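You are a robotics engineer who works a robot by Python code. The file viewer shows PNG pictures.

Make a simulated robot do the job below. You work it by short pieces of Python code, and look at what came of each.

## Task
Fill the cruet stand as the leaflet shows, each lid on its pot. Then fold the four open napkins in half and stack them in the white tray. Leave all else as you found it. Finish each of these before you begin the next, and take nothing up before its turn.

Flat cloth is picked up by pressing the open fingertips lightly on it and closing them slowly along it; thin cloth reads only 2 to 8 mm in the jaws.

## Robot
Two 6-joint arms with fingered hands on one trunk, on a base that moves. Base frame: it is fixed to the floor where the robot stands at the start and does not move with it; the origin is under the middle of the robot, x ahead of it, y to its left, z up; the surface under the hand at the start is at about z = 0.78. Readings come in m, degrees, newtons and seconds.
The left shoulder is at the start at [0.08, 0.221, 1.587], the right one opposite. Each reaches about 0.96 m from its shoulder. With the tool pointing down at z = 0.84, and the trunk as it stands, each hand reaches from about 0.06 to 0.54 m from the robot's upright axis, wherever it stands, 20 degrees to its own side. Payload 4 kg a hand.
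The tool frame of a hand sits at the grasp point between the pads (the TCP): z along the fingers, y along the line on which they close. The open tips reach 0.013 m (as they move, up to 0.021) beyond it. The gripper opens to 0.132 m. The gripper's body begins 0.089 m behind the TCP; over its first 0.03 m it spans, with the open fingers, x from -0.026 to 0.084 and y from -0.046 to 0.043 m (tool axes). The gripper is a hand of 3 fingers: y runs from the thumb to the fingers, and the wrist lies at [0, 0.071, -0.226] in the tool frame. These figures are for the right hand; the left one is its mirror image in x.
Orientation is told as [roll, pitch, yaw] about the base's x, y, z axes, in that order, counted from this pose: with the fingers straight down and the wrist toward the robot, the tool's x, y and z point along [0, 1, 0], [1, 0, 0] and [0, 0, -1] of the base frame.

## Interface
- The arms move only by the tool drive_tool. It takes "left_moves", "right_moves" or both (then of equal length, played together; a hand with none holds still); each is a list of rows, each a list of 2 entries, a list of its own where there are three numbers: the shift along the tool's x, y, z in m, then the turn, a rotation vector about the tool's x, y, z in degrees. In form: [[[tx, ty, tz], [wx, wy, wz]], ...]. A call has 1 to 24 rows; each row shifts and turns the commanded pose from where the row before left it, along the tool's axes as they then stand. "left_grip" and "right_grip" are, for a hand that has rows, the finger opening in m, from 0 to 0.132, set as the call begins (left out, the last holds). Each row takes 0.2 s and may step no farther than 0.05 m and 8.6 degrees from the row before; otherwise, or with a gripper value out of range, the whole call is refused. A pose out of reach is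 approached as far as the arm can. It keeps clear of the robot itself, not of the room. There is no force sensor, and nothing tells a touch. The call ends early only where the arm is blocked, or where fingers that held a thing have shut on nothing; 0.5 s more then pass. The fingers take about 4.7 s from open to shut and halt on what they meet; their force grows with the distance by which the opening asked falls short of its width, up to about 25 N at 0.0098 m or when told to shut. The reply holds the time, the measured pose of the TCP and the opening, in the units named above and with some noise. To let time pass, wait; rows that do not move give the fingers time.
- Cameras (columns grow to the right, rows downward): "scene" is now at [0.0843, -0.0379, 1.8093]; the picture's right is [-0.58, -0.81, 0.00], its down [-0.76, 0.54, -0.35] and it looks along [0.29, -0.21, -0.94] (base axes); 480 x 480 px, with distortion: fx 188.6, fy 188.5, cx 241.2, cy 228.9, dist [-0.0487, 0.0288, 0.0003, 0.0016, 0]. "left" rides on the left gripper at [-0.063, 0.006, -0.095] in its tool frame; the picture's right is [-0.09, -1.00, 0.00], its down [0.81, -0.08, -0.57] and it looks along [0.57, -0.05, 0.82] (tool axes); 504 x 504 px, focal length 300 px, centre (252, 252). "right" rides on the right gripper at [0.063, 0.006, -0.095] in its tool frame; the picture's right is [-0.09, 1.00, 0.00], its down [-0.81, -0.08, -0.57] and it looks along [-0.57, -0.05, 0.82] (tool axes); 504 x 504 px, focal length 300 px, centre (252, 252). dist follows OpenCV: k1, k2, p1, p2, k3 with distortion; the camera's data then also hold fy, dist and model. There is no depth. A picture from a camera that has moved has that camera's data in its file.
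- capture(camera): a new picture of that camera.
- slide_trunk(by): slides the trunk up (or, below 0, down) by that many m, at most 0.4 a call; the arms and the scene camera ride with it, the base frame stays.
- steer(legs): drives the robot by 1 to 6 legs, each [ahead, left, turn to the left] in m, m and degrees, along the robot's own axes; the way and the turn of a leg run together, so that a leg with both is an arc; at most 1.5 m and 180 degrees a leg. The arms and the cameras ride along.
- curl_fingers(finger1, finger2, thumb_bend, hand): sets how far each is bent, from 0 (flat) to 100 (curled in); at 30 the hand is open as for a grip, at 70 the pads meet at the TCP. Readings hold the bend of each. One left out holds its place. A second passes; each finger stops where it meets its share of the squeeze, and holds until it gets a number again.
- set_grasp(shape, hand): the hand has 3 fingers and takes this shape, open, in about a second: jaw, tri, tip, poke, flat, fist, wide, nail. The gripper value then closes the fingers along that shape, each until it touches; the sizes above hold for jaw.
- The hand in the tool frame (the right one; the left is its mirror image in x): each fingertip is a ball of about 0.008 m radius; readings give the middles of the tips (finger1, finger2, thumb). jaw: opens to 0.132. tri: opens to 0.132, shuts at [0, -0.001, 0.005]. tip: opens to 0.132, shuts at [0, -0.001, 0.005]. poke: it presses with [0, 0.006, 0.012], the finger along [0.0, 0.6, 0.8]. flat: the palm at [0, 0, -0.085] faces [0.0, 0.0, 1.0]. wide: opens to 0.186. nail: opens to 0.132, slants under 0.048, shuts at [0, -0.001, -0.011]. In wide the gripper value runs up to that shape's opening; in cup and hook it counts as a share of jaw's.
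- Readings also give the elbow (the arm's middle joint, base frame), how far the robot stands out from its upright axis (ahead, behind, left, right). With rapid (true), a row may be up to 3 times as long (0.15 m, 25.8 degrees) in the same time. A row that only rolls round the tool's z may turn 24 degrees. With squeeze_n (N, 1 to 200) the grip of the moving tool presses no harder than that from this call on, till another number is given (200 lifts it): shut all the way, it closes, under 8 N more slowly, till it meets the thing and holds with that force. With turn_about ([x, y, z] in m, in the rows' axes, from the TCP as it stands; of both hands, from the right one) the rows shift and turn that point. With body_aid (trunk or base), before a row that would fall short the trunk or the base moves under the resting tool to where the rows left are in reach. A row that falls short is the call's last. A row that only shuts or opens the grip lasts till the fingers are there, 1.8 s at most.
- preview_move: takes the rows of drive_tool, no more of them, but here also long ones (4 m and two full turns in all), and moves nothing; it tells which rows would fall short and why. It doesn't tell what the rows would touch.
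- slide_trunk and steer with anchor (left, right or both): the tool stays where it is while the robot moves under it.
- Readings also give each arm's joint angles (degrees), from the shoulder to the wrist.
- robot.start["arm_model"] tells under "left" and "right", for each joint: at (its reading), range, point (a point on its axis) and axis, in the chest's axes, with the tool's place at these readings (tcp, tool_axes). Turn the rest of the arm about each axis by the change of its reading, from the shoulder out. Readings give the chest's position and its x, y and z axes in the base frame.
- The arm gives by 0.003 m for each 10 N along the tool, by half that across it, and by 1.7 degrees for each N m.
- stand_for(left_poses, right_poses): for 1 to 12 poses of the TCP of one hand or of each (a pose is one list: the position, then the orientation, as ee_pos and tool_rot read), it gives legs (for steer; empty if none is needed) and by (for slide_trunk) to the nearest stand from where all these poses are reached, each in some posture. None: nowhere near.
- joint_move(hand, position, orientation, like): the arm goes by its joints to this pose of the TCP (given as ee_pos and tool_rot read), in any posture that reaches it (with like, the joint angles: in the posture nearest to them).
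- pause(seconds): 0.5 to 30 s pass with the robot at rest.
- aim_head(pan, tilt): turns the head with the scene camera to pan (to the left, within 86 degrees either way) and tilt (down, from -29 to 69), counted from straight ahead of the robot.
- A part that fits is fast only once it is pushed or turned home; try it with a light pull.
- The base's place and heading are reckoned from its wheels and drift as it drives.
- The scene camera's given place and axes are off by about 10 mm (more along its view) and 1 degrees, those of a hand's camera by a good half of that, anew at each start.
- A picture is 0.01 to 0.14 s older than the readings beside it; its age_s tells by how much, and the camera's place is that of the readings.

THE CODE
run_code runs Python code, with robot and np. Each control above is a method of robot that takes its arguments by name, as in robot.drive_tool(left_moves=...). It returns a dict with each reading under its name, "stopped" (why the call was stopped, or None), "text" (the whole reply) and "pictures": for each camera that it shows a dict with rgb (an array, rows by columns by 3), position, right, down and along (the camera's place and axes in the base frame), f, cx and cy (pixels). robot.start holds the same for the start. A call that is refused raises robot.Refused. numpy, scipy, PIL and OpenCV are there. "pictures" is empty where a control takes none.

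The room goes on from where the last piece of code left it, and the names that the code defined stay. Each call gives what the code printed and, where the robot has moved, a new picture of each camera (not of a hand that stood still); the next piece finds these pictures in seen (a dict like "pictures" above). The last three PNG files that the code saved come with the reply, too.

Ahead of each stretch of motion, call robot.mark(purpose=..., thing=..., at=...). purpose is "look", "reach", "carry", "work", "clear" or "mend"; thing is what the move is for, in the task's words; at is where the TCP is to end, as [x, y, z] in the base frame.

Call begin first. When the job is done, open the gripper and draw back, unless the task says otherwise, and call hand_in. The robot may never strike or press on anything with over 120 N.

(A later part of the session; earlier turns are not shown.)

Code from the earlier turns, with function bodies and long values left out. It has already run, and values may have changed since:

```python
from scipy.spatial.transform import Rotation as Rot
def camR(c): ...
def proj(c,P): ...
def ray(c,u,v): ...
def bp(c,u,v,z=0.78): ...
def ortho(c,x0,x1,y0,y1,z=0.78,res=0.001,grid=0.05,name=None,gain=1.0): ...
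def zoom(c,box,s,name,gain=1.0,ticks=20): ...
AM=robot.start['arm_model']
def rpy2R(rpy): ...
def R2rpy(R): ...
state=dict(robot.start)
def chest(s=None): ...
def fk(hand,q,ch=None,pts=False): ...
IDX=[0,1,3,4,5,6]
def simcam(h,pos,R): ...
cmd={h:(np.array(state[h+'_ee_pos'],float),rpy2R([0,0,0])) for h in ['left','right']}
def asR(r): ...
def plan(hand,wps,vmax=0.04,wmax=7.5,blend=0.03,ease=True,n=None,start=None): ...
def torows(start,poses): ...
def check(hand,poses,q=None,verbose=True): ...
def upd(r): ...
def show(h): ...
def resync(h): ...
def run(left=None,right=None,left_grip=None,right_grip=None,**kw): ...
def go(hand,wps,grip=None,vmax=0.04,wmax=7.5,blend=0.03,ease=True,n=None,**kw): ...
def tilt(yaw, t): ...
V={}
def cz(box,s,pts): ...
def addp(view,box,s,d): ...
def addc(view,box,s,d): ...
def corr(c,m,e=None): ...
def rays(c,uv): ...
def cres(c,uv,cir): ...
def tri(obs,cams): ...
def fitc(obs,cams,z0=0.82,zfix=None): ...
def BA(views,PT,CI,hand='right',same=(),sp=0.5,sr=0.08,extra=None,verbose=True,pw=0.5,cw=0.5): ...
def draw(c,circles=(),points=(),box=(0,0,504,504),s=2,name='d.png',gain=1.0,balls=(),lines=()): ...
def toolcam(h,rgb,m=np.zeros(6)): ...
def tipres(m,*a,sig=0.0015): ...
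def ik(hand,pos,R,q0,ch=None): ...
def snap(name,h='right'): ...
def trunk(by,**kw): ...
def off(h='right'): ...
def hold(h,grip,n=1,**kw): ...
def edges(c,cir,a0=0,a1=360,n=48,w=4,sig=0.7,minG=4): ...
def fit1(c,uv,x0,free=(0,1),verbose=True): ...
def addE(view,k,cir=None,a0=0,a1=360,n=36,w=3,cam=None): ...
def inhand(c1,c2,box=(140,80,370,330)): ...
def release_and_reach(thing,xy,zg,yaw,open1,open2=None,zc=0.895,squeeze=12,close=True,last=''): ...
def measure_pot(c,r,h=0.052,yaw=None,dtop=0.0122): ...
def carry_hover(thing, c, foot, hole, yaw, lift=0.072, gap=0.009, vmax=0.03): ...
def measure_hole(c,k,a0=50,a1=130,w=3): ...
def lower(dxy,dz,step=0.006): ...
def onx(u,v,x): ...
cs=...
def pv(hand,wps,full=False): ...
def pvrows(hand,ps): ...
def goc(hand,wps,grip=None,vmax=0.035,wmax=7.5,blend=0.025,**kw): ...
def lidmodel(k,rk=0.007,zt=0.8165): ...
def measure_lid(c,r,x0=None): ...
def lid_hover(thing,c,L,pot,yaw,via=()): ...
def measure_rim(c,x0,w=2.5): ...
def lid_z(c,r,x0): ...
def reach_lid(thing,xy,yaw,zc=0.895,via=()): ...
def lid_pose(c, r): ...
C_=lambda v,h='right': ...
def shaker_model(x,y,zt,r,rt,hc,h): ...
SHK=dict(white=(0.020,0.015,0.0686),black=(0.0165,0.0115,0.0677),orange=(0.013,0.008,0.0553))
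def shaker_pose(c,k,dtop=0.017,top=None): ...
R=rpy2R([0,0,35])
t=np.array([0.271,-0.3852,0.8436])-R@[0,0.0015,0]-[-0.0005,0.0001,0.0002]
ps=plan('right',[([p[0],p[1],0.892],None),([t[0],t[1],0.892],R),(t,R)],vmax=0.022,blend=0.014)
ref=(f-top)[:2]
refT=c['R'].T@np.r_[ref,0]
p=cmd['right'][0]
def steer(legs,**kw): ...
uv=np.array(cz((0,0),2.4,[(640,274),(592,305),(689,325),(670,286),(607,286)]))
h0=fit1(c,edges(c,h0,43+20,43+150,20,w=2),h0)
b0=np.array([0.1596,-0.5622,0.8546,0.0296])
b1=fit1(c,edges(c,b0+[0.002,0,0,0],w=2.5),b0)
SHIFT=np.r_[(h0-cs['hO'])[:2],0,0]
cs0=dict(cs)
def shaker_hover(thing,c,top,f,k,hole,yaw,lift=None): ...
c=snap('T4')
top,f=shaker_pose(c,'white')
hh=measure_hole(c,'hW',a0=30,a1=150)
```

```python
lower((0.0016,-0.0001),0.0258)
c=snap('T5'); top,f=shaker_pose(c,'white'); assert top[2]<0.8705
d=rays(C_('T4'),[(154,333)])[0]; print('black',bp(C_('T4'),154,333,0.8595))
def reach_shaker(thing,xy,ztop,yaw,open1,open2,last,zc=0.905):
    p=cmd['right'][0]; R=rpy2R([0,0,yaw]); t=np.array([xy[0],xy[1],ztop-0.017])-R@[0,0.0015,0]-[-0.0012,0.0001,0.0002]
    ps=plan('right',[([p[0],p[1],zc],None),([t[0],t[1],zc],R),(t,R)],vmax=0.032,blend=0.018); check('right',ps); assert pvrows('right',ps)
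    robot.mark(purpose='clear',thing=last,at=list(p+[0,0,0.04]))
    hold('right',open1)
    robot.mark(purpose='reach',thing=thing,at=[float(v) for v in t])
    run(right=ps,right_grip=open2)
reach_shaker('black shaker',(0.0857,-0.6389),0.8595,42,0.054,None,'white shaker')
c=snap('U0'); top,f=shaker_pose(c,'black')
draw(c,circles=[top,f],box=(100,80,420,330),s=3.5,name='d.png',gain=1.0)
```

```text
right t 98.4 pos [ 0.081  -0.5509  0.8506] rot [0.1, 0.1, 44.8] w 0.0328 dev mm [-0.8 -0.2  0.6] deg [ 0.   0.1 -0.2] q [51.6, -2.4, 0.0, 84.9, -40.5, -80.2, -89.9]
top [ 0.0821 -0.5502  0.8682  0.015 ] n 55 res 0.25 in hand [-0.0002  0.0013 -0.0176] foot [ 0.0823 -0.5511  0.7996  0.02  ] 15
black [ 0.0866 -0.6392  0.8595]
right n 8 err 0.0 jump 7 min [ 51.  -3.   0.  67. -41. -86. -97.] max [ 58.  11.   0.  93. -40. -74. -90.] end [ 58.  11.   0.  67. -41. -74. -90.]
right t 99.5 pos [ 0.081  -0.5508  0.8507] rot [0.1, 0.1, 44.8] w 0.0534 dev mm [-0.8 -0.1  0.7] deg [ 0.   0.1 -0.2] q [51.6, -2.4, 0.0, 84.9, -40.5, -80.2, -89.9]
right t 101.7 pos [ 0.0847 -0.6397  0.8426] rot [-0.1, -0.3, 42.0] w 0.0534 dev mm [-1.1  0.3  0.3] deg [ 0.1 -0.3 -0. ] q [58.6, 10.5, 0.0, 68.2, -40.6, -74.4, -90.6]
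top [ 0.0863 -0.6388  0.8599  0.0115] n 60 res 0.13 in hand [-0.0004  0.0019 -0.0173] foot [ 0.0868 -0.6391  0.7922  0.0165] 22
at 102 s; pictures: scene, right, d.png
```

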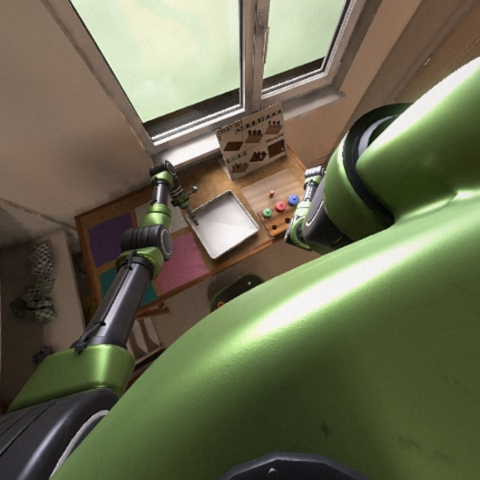

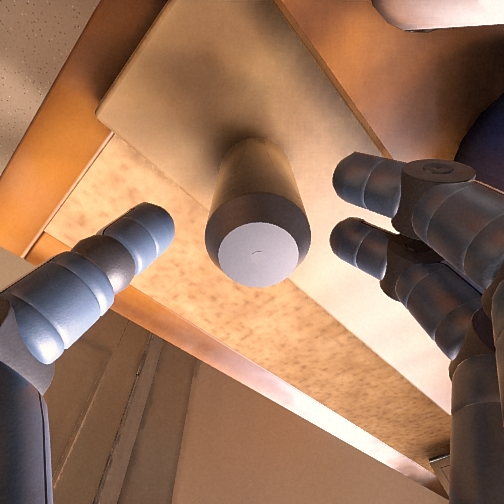

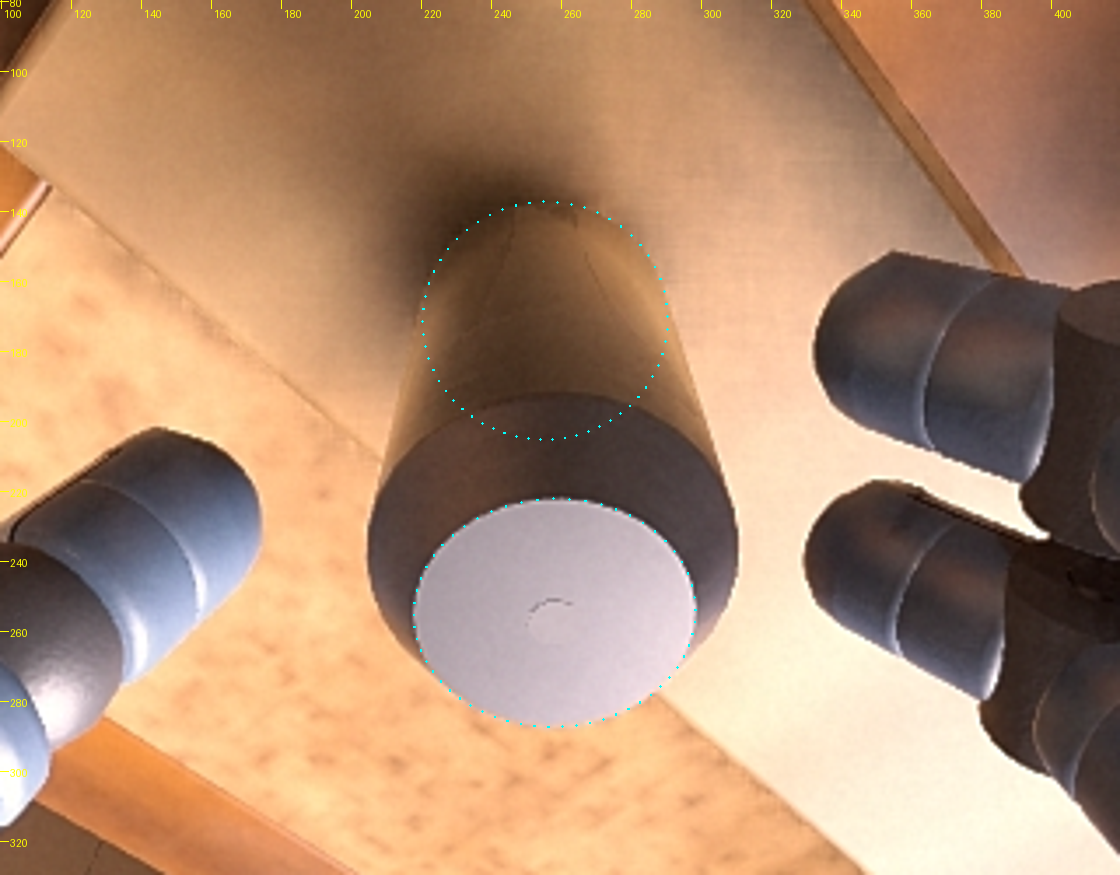

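```python
refT=c['R'].T@np.r_[(f-top)[:2],0]
hold('right',0.0,squeeze_n=12); print(state['right_fingertips'])
c=snap('U1'); top,f=shaker_pose(c,'black'); assert 0.02<state['right_gripper_width']<0.03
cs['hK']=cs['hK']+[0.0008,0,0,0]
shaker_hover('black shaker',c,top,f,'black',cs['hK'],45,lift=0.09)
c=snap('U2'); top,f=shaker_pose(c,'black'); hh=measure_hole(c,'hK',a0=30,a1=150); print(cs['hK'],'foot',f[:2]-(c['R']@refT)[:2])
draw(c,circles=[top,f,hh,cs['hO']],box=(100,0,504,330),s=3,name='d.png')
```

```text
right t 103.7 pos [ 0.0848 -0.64    0.8422] rot [-0.1, -0.2, 42.0] w 0.025 dev mm [-1.   0.  -0.1] deg [ 0.1 -0.2 -0. ] q [58.6, 10.5, 0.0, 68.1, -40.7, -74.3, -90.5]
[[0.0115, 0.0205, 0.0047], [-0.0119, 0.0207, 0.0066], [0.0002, -0.0211, 0.0035]]
top [ 0.086  -0.6383  0.8604  0.0115] n 59 res 0.13 in hand [ 0.0004  0.0021 -0.0182] foot [ 0.0862 -0.6381  0.7927  0.0165] 19
right n 12 err 0.0 jump 6 min [  40.  -11.    0.   71.  -41.  -97. -100.] max [ 58.  10.   0. 105. -39. -77. -83.] end [ 40. -10.   0.  96. -40. -90. -83.]
right t 106.6 pos [ 0.094  -0.4687  0.875 ] rot [0.1, 0.1, 44.9] w 0.025 dev mm [-0.8 -0.5  0.7] deg [ 0.   0.1 -0.1] q [40.0, -10.8, 0.0, 97.2, -39.9, -90.6, -83.7]
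top [ 0.0957 -0.467   0.893   0.0115] n 57 res 0.27 in hand [ 0.      0.0024 -0.018 ] foot [ 0.0945 -0.4683  0.8253  0.0165] 17
fit [ 0.0938 -0.4661  0.8157  0.0177] n 20 med res 0.11
[ 0.0945 -0.466   0.8157  0.0177] foot [ 0.094 -0.468]
at 107 s; pictures: scene, right, d.png
```

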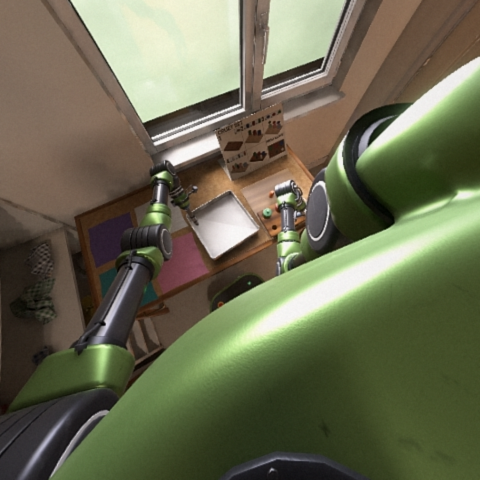

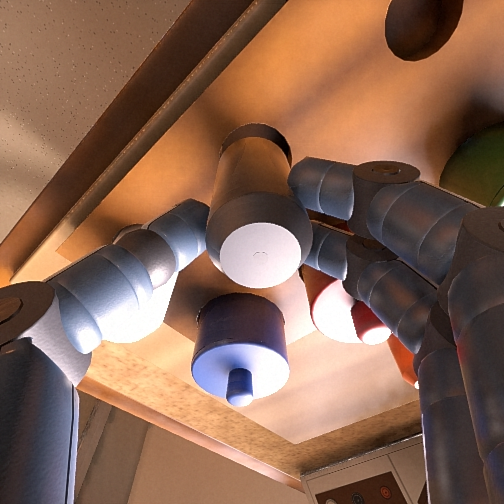

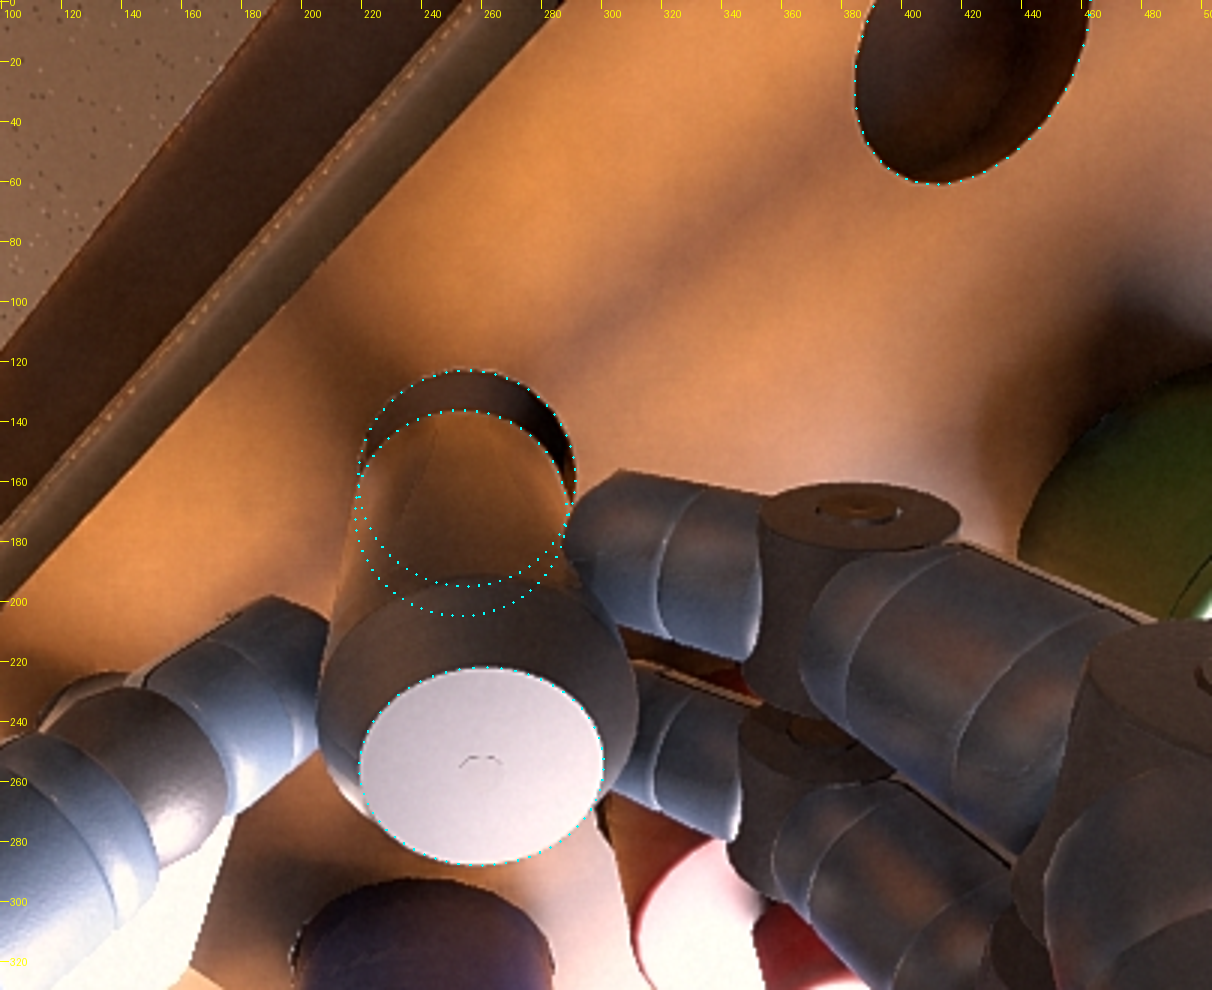

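```python
lower((-0.0004,0.0019),0.0260)
c=snap('U3'); top,f=shaker_pose(c,'black'); assert top[2]<0.8698
reach_shaker('orange shaker',(0.2703+0.0028,-0.4994),0.847,45,0.048,None,'black shaker',zc=0.905)
c=snap('W0'); top,f=shaker_pose(c,'orange')
draw(c,circles=[top,f],box=(100,80,420,330),s=3.5,name='d.png',gain=1.0)
```

```text
right t 108.0 pos [ 0.0939 -0.4667  0.8498] rot [0.0, 0.1, 44.9] w 0.0246 dev mm [-0.5 -0.4  1.5] deg [-0.1  0.1 -0.1] q [39.7, -10.2, 0.0, 92.4, -39.9, -87.4, -80.7]
top [ 0.0951 -0.4655  0.8679  0.0115] n 58 res 0.16 in hand [ 0.      0.0017 -0.0181] foot [ 0.0945 -0.4655  0.8002  0.0165] 19
right n 11 err 0.0 jump 8 min [ 29. -11.   0.  52. -40. -99. -85.] max [ 40.  20.   0. 100. -38. -86. -66.] end [ 29.  20.   0.  52. -38. -86. -66.]
right t 109.3 pos [ 0.0938 -0.4659  0.8487] rot [0.0, 0.1, 44.9] w 0.0472 dev mm [-0.6  0.4  0.4] deg [-0.1  0.1 -0.1] q [39.7, -10.3, 0.0, 92.2, -39.9, -87.3, -80.5]
right t 111.9 pos [ 0.2724 -0.5007  0.8303] rot [0.1, 0.1, 44.9] w 0.0476 dev mm [-0.8 -0.1  0.5] deg [ 0.   0.1 -0.1] q [29.0, 18.4, 0.0, 54.9, -38.2, -87.1, -67.0]
top [ 0.2728 -0.4988  0.8472  0.008 ] n 60 res 0.09 in hand [ 0.0011  0.0016 -0.0169] foot [ 0.2735 -0.4996  0.7919  0.013 ] 19
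at 112 s; pictures: scene, right, d.png
```

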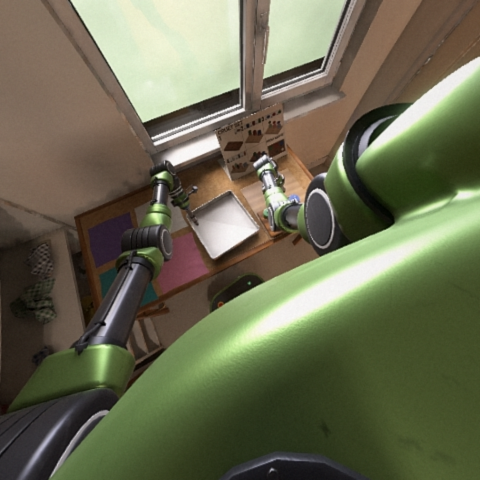

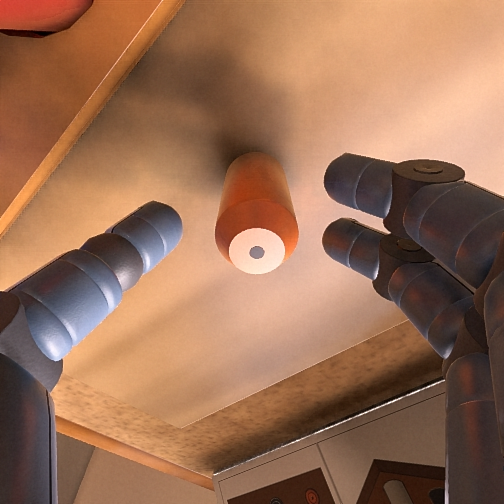

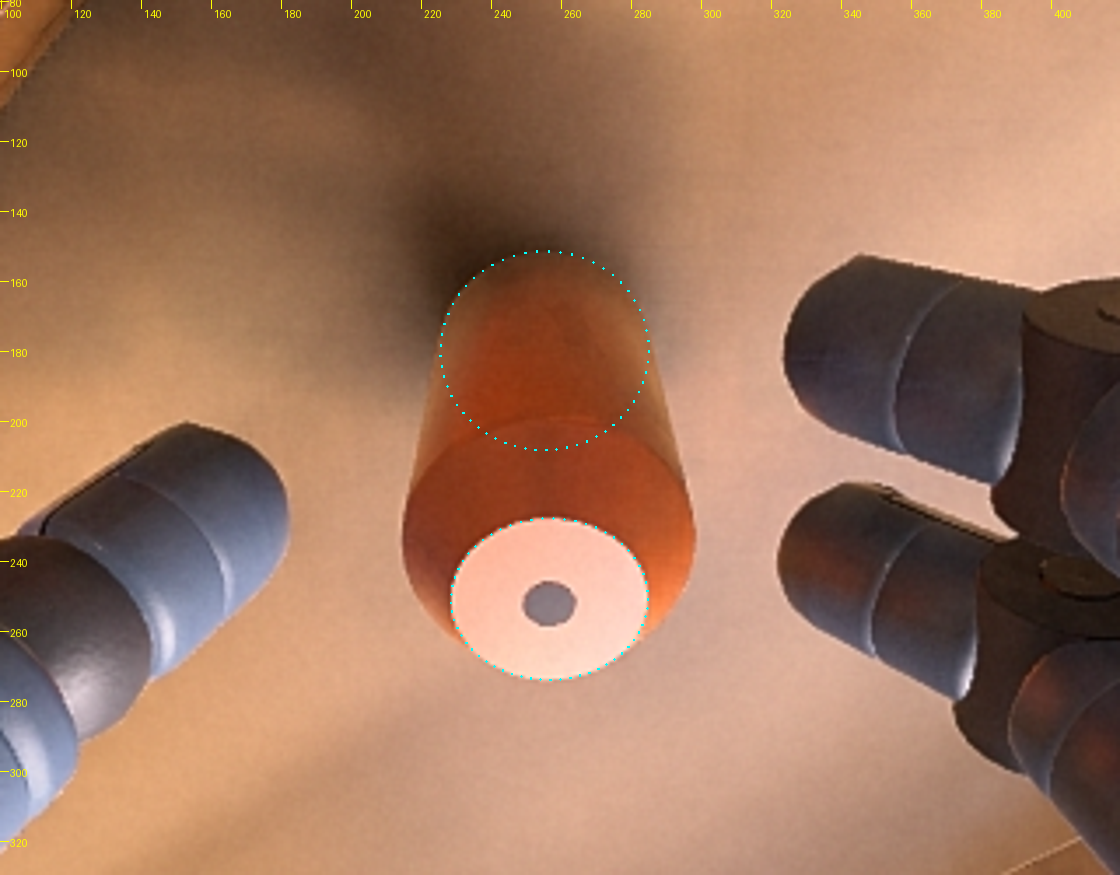

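```python
refT=c['R'].T@np.r_[(f-top)[:2],0]*0.6
hold('right',0.0,squeeze_n=10); print(state['right_fingertips'])
c=snap('W1'); top,f=shaker_pose(c,'orange'); assert 0.013<state['right_gripper_width']<0.025
shaker_hover('orange shaker',c,top,f,'orange',cs['hO'],45,lift=0.092)
c=snap('W2'); top,f=shaker_pose(c,'orange'); hh=measure_hole(c,'hO',a0=30,a1=150); print(cs['hO'],'foot',f[:2]-(c['R']@refT)[:2])
draw(c,circles=[top,f,hh],box=(150,80,370,300),s=5,name='d.png')
```

```text
right t 113.7 pos [ 0.2722 -0.5007  0.8302] rot [0.0, 0.1, 44.9] w 0.0179 dev mm [-1.  -0.1  0.4] deg [-0.1  0.1 -0.1] q [29.0, 18.4, 0.0, 54.9, -38.2, -87.1, -67.0]
[[0.0121, 0.0165, 0.0048], [-0.0119, 0.0168, 0.0062], [0.0004, -0.0176, 0.0035]]
top [ 0.2731 -0.498   0.8476  0.008 ] n 60 res 0.14 in hand [ 0.0013  0.0025 -0.0174] foot [ 0.2734 -0.4978  0.7923  0.013 ] 17
right n 13 err 0.0 jump 8 min [  25.  -16.    0.   58.  -39. -105.  -79.] max [ 29.  18.   0. 108. -37. -89. -69.] end [ 25. -15.   0.  99. -37. -98. -70.]
right t 116.9 pos [ 0.1063 -0.385   0.8624] rot [0.0, 0.1, 44.9] w 0.0183 dev mm [-1.   0.4  0.2] deg [-0.1  0.1 -0.1] q [24.6, -15.6, 0.0, 99.1, -37.5, -97.9, -69.9]
top [ 0.1073 -0.3829  0.8799  0.008 ] n 59 res 0.23 in hand [ 0.0008  0.0022 -0.0175] foot [ 0.1062 -0.384   0.8246  0.013 ] 19
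fit [ 0.1067 -0.3822  0.8157  0.0143] n 20 med res 0.18
[ 0.107  -0.3821  0.8157  0.0143] foot [ 0.1058 -0.3836]
at 117 s; pictures: scene, right, d.png
```

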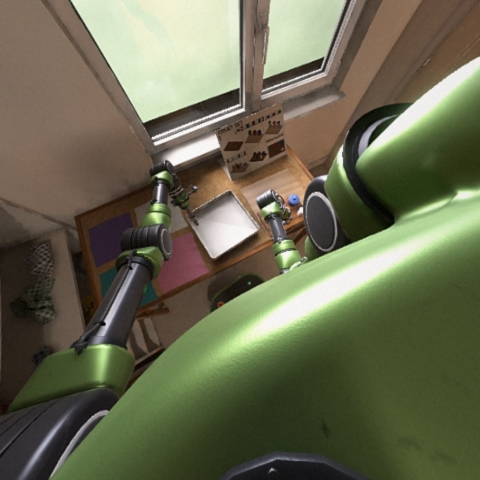

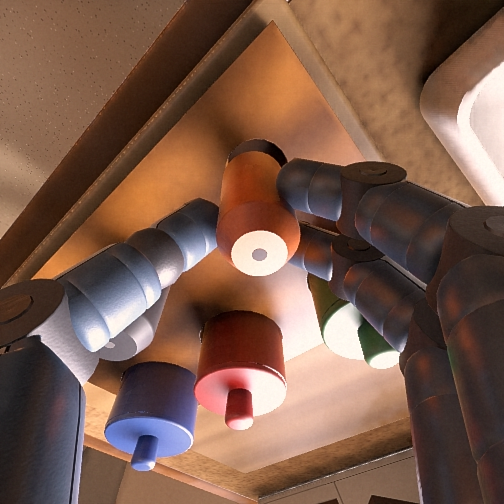

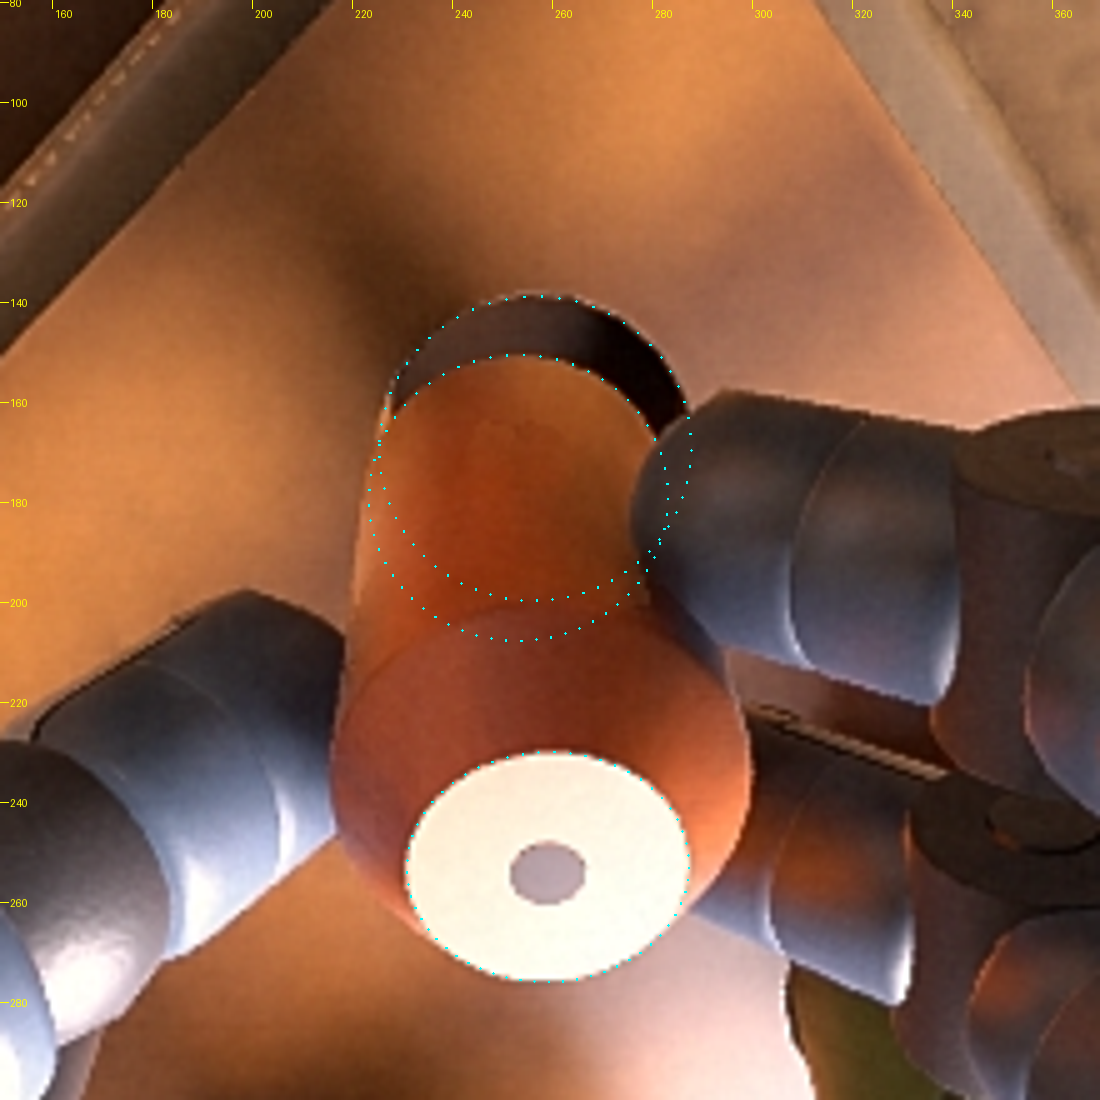

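```python
lower((0.0006,0.0014),0.0252)
c=snap('W3'); top,f=shaker_pose(c,'orange'); assert top[2]<0.8572
robot.mark(purpose='clear',thing='orange shaker',at=list(cmd['right'][0]+[0,0,0.1]))
hold('right',0.042)
c=snap('W4'); top,f=shaker_pose(c,'orange')
sc=robot.capture(camera='scene')['pictures']['scene']; V['SC3']=sc
ortho(sc,-0.1,0.85,-0.85,0.7,z=0.789,res=0.00125,grid=0.1,name='o1.png',gain=1.2)
```

```text
right t 118.4 pos [ 0.1072 -0.3838  0.8378] rot [0.0, 0.1, 44.9] w 0.0183 dev mm [-0.7  0.2  0.8] deg [-0.1  0.1 -0.1] q [24.3, -14.6, 0.0, 94.1, -37.1, -94.8, -67.2]
top [ 0.1083 -0.3819  0.8552  0.008 ] n 59 res 0.14 in hand [ 0.0006  0.0021 -0.0174] foot [ 0.1085 -0.3819  0.7999  0.013 ] 22
right t 119.8 pos [ 0.1072 -0.3839  0.837 ] rot [0.0, 0.1, 44.9] w 0.0433 dev mm [-0.7  0.1 -0. ] deg [-0.1  0.1 -0.1] q [24.3, -14.5, 0.0, 93.9, -37.1, -94.7, -67.1]
top [ 0.107  -0.3822  0.8551  0.008 ] n 59 res 0.13 in hand [ 0.0014  0.001  -0.0181] foot [ 0.1073 -0.3822  0.7998  0.013 ] 20
at 120 s; pictures: scene, right, o1.png
```

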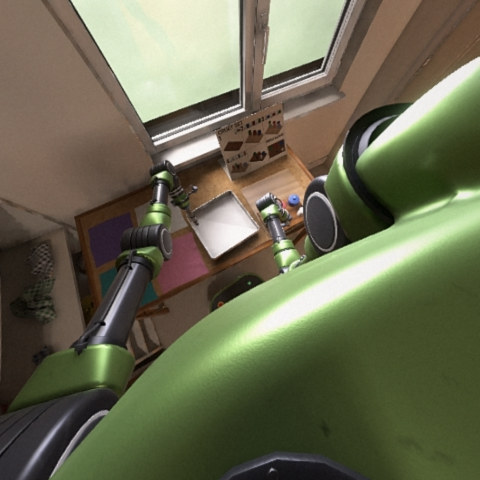

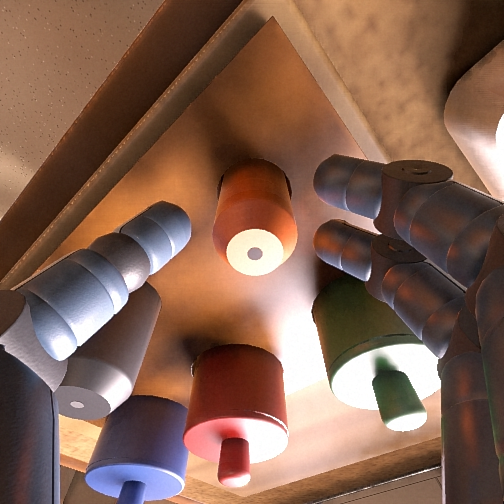

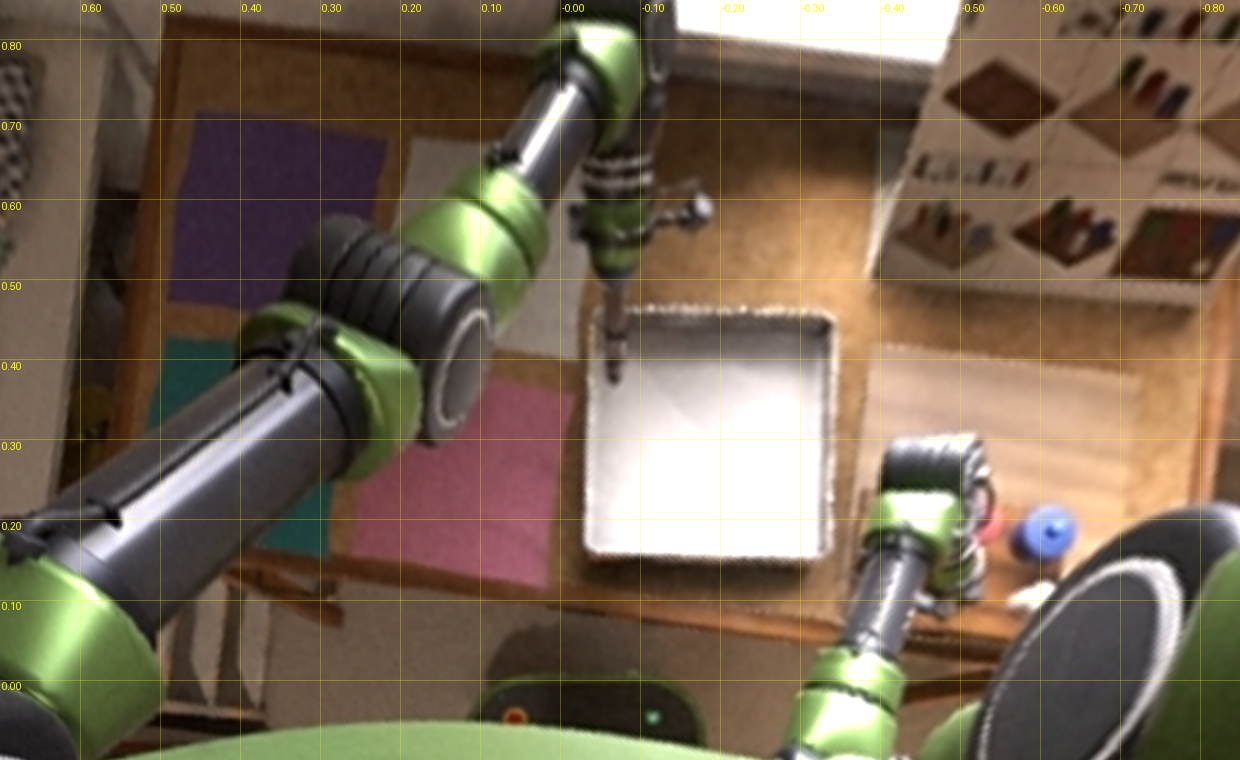

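```python
import time
# fast analytic-ish IK via numeric Jacobian on plain numpy
def rod(a,t):
    K=np.array([[0,-a[2],a[1]],[a[2],0,-a[0]],[-a[1],a[0],0]]); return np.eye(3)+np.sin(t)*K+(1-np.cos(t))*K@K
MD={}
for h in AM:
    m_=AM[h]; T=np.array(m_['tool_axes'],float).T; U,_,Vt=np.linalg.svd(T)
    MD[h]=dict(ax=[np.array(m_['axis'][i])/np.linalg.norm(m_['axis'][i]) for i in IDX],pt=[np.array(m_['point'][i]) for i in IDX],at=np.array(m_['at'])[IDX],rg=np.array(m_['range'])[IDX],tcp=np.array(m_['tcp']),T=U@Vt)
def fkj(h,q):
    M=MD[h]; R=np.eye(3); t=np.zeros(3); A=[];Pp=[]
    for i in range(6):
        A.append(R@M['ax'][i]); Pp.append(R@M['pt'][i]+t)
        Ri=rod(M['ax'][i],np.radians(q[i]-M['at'][i])); t=R@(M['pt'][i]-Ri@M['pt'][i])+t; R=R@Ri
    p=R@M['tcp']+t; A=np.array(A); Pp=np.array(Pp)
    return p,R@M['T'],np.vstack([np.cross(A,p-Pp).T,A.T*0.3]),Pp
def ik6(h,p,R,q0,it=40):
    # p,R in the chest frame
    q=np.array(q0,float); rg=MD[h]['rg'].copy(); rg[2,0]=16
    for k in range(it):
        pc,Rc,J,Pp=fkj(h,q); E=R@Rc.T
        e=np.r_[p-pc,0.3*Rot.from_matrix(E).as_rotvec()]
        if np.linalg.norm(e)<2e-4: break
        dq=np.degrees(np.linalg.solve(J.T@J+1e-4*np.eye(6),J.T@e)); dq*=min(1,25/np.abs(dq).max())
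        q=np.clip(q+dq,rg[:,0],rg[:,1])
    return q,np.linalg.norm(e)*1000,Pp
def scan(zc,yawL,yawR,dL,dR,qL,qR,Xs,Ys,zs=(0.80,0.97)):
    print('chest',zc,'yaws',yawL,yawR,dL,dR); print('      '+' '.join('%5.2f'%y for y in Ys))
    for X in Xs:
        o=[]
        for Y in Ys:
            s=''
            for h,yw,d,q0 in (('left',yawL,dL,qL),('right',yawR,dR,qR)):
                for z in zs:
                    q,e,Pp=ik6(h,np.array([X+d[0],Y+d[1],z-zc]),rpy2R([0,0,yw]),q0)
                    s+=('x' if e>1 else ('b' if (Pp[2][0]<0.03 and abs(Pp[2][1])<0.16) else ('w' if abs(q[4])<15 else '.')))
                if h=='left': s+='|'
            o.append(s)
        print('%5.2f '%X+' '.join(o))
Ys=np.arange(0.35,-0.36,-0.1); Xs=np.arange(0.65,0.24,-0.05)
t0=time.time()
for zc in (1.5,1.40):
    scan(zc,90,-90,(0.09,0),(-0.09,0),[-10,10,80,-50,-70,-80],[-10,10,80,50,-70,80],Xs,Ys)
scan(1.586,0,0,(0,0.095),(0,-0.095),[-10,10,80,0,-100,0],[-10,10,80,0,-100,0],Xs,Ys)
scan(1.45,180,180,(0,0.09),(0,-0.09),[-20,10,80,-50,-30,-130],[-20,10,80,50,-30,130],Xs,Ys)
print(time.time()-t0)
```

```text
chest 1.5 yaws 90 -90 (0.09, 0) (-0.09, 0)
       0.35  0.25  0.15  0.05 -0.05 -0.15 -0.25 -0.35
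 0.65 xx|xx xx|x. xx|x. xx|.. xx|.. xx|.. xx|.. xx|..
 0.60 xx|xx xx|x. xx|.. xx|.. xx|.. xx|.. xx|.. xx|.x
 0.55 xx|x. xx|x. xx|.. xx|.. xx|.. xx|.. xx|.. xx|.x
 0.50 xx|x. xx|.. xx|.. xx|.. xx|.. xx|.. xx|.. xx|.x
 0.45 xx|x. xx|.. xx|.. xx|.. xx|.. xx|.. xx|.x xx|.x
 0.40 xx|x. xx|.. xx|.. xx|.. xx|.. xx|.. xx|.x xx|.x
 0.35 xx|.. xx|.. xx|.. xx|.. xx|.. xx|.. xx|.x xx|.x
 0.30 xx|.. xx|.. xx|.. xx|.. xx|.. xx|.. xx|bx xx|bx
 0.25 xx|.. xx|.. xx|.. xx|.. xx|.. xx|.. xx|bx xx|.x
chest 1.4 yaws 90 -90 (0.09, 0) (-0.09, 0)
       0.35  0.25  0.15  0.05 -0.05 -0.15 -0.25 -0.35
 0.65 xx|xx xx|x. xx|.. xx|.. xx|.. xx|.. xx|.x xx|.x
 0.60 xx|x. xx|.. xx|.. xx|.. xx|.. xx|.. xx|.x xx|.x
 0.55 xx|x. xx|.. xx|.. xx|.. xx|.. xx|.x xx|.x xx|.x
 0.50 xx|.. xx|.. xx|.. xx|.. xx|.. xx|.x xx|.x xx|.x
 0.45 xx|.. xx|.. xx|.. xx|.. xx|.. xx|.x xx|.x xx|xx
 0.40 xx|.. xx|.. xx|.. xx|.. xx|.. xx|.x xx|.x xx|xx
 0.35 xx|.. xx|.. xx|.. xx|.. xx|.. xx|.x xx|bx xx|xx
 0.30 xx|.. xx|.. xx|.. xx|.. xx|.x xx|.x xx|bx xx|xx
 0.25 xx|.. xx|.. xx|.. xx|.. xx|.x xx|.x xx|xx xx|xx
chest 1.586 yaws 0 0 (0, 0.095) (0, -0.095)
       0.35  0.25  0.15  0.05 -0.05 -0.15 -0.25 -0.35
 0.65 xx|xx xx|xx xx|xx xx|xx xx|xx xx|xx xx|xx xx|xx
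 0.60 xx|xx xx|xx x.|xx x.|xx xx|x. xx|x. xx|xx xx|xx
 0.55 x.|xx xx|xx xx|xx xx|xx xx|xx xx|xx xx|xx xx|x.
 0.50 xx|xx xx|xx xx|x. xx|xx xx|xx x.|xx xx|xx xx|xx
 0.45 xx|xx xx|x. .x|xx .x|xx xx|.x xx|.x x.|xx xx|xx
 0.40 .x|xx .x|x. .x|xx .x|.x .x|.x xx|.x x.|.x xx|xx
 0.35 .x|x. .x|x. .x|.x .x|.x .x|.x .x|.x x.|.x x.|.x
 0.30 .x|x. .x|x. .x|.x .x|.x .x|.x .x|.x x.|.x x.|.x
 0.25 .x|x. .x|.. .x|.x .x|.x .x|.x .x|.x ..|.x x.|.x
chest 1.45 yaws 180 180 (0, 0.09) (0, -0.09)
       0.35  0.25  0.15  0.05 -0.05 -0.15 -0.25 -0.35
 0.65 xx|xx xx|xx xx|xx ..|xx ..|xx ..|xx x.|.. xx|..
 0.60 xx|xx xx|xx xx|xx ..|xx ..|xx ..|xx x.|.. x.|..
 0.55 xx|xx xx|xx xx|xx ..|xx ..|xx ..|xx ..|.. x.|..
 0.50 xx|xx xx|xx xx|xx ..|xx ..|xx ..|xx ..|.. x.|..
 0.45 xx|xx xx|xx xx|xx ..|xx ..|xx ..|xx ..|.. ..|..
 0.40 xx|xx xx|xx xx|xx ..|xx ..|xx ..|xx ..|.. ..|..
 0.35 xx|xx xx|xx xx|xx ..|xx ..|xx ..|.x ..|.. ..|..
 0.30 xx|xx xx|xx xx|xx ..|xx ..|xx ..|.. ..|bb ..|..
 0.25 xx|xx xx|xx xx|xx ..|xx ..|xx ..|.x ..|bb ..|..
22.63220739364624
at 120 s; pictures: none, as the robot has not moved
```

```python
qB=[-10,10,80,50,-70,80]; qA=[-20,10,80,50,-30,130]
Xs=np.arange(0.6,0.24,-0.05)
for zc in (1.536,1.45,1.38):
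    scan(zc,90,-90,(0.085,0),(-0.085,0),qB,qB,Xs,Ys,zs=(0.80,0.97))
scan(1.45,180,180,(0,0.085),(0,-0.085),qA,qA,Xs,Ys)
```

```text
chest 1.536 yaws 90 -90 (0.085, 0) (-0.085, 0)
       0.35  0.25  0.15  0.05 -0.05 -0.15 -0.25 -0.35
 0.60 xx|xx x.|x. x.|x. x.|.. xx|.. xx|.. xx|.. xx|..
 0.55 x.|x. x.|x. x.|.. x.|.. x.|.. xx|.. xx|.. xx|.x
 0.50 x.|x. x.|x. x.|.. x.|.. x.|.. x.|.. xx|.. xx|.x
 0.45 ..|x. ..|.. ..|.. ..|.. ..|.. x.|.. x.|.. xx|.x
 0.40 ..|x. ..|.. ..|.. ..|.. ..|.. ..|.. x.|.. xx|.x
 0.35 .x|x. ..|.. ..|.. ..|.. ..|.. ..|.. x.|.b x.|.x
 0.30 .x|x. ..|.. ..|.. ..|.. ..|.. ..|.. ..|bx x.|.x
 0.25 .x|.. ..|.. ..|.. ..|.. ..|.. ..|.. ..|bx x.|.x
chest 1.45 yaws 90 -90 (0.085, 0) (-0.085, 0)
       0.35  0.25  0.15  0.05 -0.05 -0.15 -0.25 -0.35
 0.60 x.|x. x.|x. x.|.. x.|.. x.|.. xx|.. xx|.x xx|.x
 0.55 x.|x. ..|.. ..|.. ..|.. x.|.. x.|.. xx|.x xx|.x
 0.50 .x|x. ..|.. ..|.. ..|.. ..|.. x.|.. x.|.x xx|.x
 0.45 .x|.. ..|.. ..|.. ..|.. ..|.. ..|.. x.|.x xx|.x
 0.40 .x|.. .x|.. ..|.. ..|.. ..|.. ..|.. ..|.x x.|.x
 0.35 .x|.. .x|.. ..|.. ..|.. ..|.. ..|.. ..|.x x.|xx
 0.30 .x|.. .x|.. ..|.. ..|.. ..|.. ..|.. ..|bx x.|xx
 0.25 .x|.. .x|.. ..|.. ..|.. ..|.. ..|.x ..|bx ..|xx
chest 1.38 yaws 90 -90 (0.085, 0) (-0.085, 0)
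       0.35  0.25  0.15  0.05 -0.05 -0.15 -0.25 -0.35
 0.60 x.|x. ..|.. ..|.. ..|.. x.|.. x.|.x xx|.x xx|.x
 0.55 .x|x. ..|.. ..|.. ..|.. ..|.. x.|.x x.|.x xx|.x
 0.50 .x|.. .x|.. ..|.. ..|.. ..|.. ..|.x x.|.x xx|xx
 0.45 .x|.. .x|.. .x|.. ..|.. ..|.. ..|.x ..|.x x.|xx
 0.40 .x|.. .x|.. .x|.. ..|.. ..|.. ..|.x ..|.x x.|xx
 0.35 xx|.. .x|.. .x|.. ..|.. ..|.. ..|.x ..|bx ..|xx
 0.30 xx|.. .x|.. .x|.. ..|.. ..|.x ..|.x ..|bx ..|xx
 0.25 xx|.. .x|.. .x|.. ..|.. ..|.x ..|.x ..|xx ..|xx
chest 1.45 yaws 180 180 (0, 0.085) (0, -0.085)
       0.35  0.25  0.15  0.05 -0.05 -0.15 -0.25 -0.35
 0.60 ..|xx ..|xx xx|xx xx|xx xx|xx xx|xx xx|.. xx|..
 0.55 ..|xx ..|xx xx|xx xx|xx xx|xx xx|xx xx|.. xx|..
 0.50 ..|xx ..|xx xx|xx xx|xx xx|xx xx|xx xx|.. xx|..
 0.45 ..|xx ..|xx xx|xx xx|xx xx|xx xx|xx xx|.. xx|..
 0.40 ..|xx ..|xx xx|xx xx|xx xx|xx xx|xx xx|.. xx|..
 0.35 ..|xx ..|xx xx|xx xx|xx xx|xx xx|xx xx|.. xx|..
 0.30 ..|xx bb|xx xx|xx xx|xx xx|xx xx|.x xx|bb xx|..
 0.25 ..|xx bb|xx .x|xx xx|xx xx|xx xx|.x xx|bb xx|..
at 120 s; pictures: none, as the robot has not moved
```

```python
zoom(V['L0'],(0,0,504,504),2.5,'a.png',gain=1.3,ticks=50)
zoom(V['L1'],(0,0,504,504),2.5,'b.png',gain=1.3,ticks=50)
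zoom(V['L2'],(0,0,504,504),2.5,'d.png',gain=1.2,ticks=50)
```

```text
at 120 s; pictures: a.png, b.png, d.png
```

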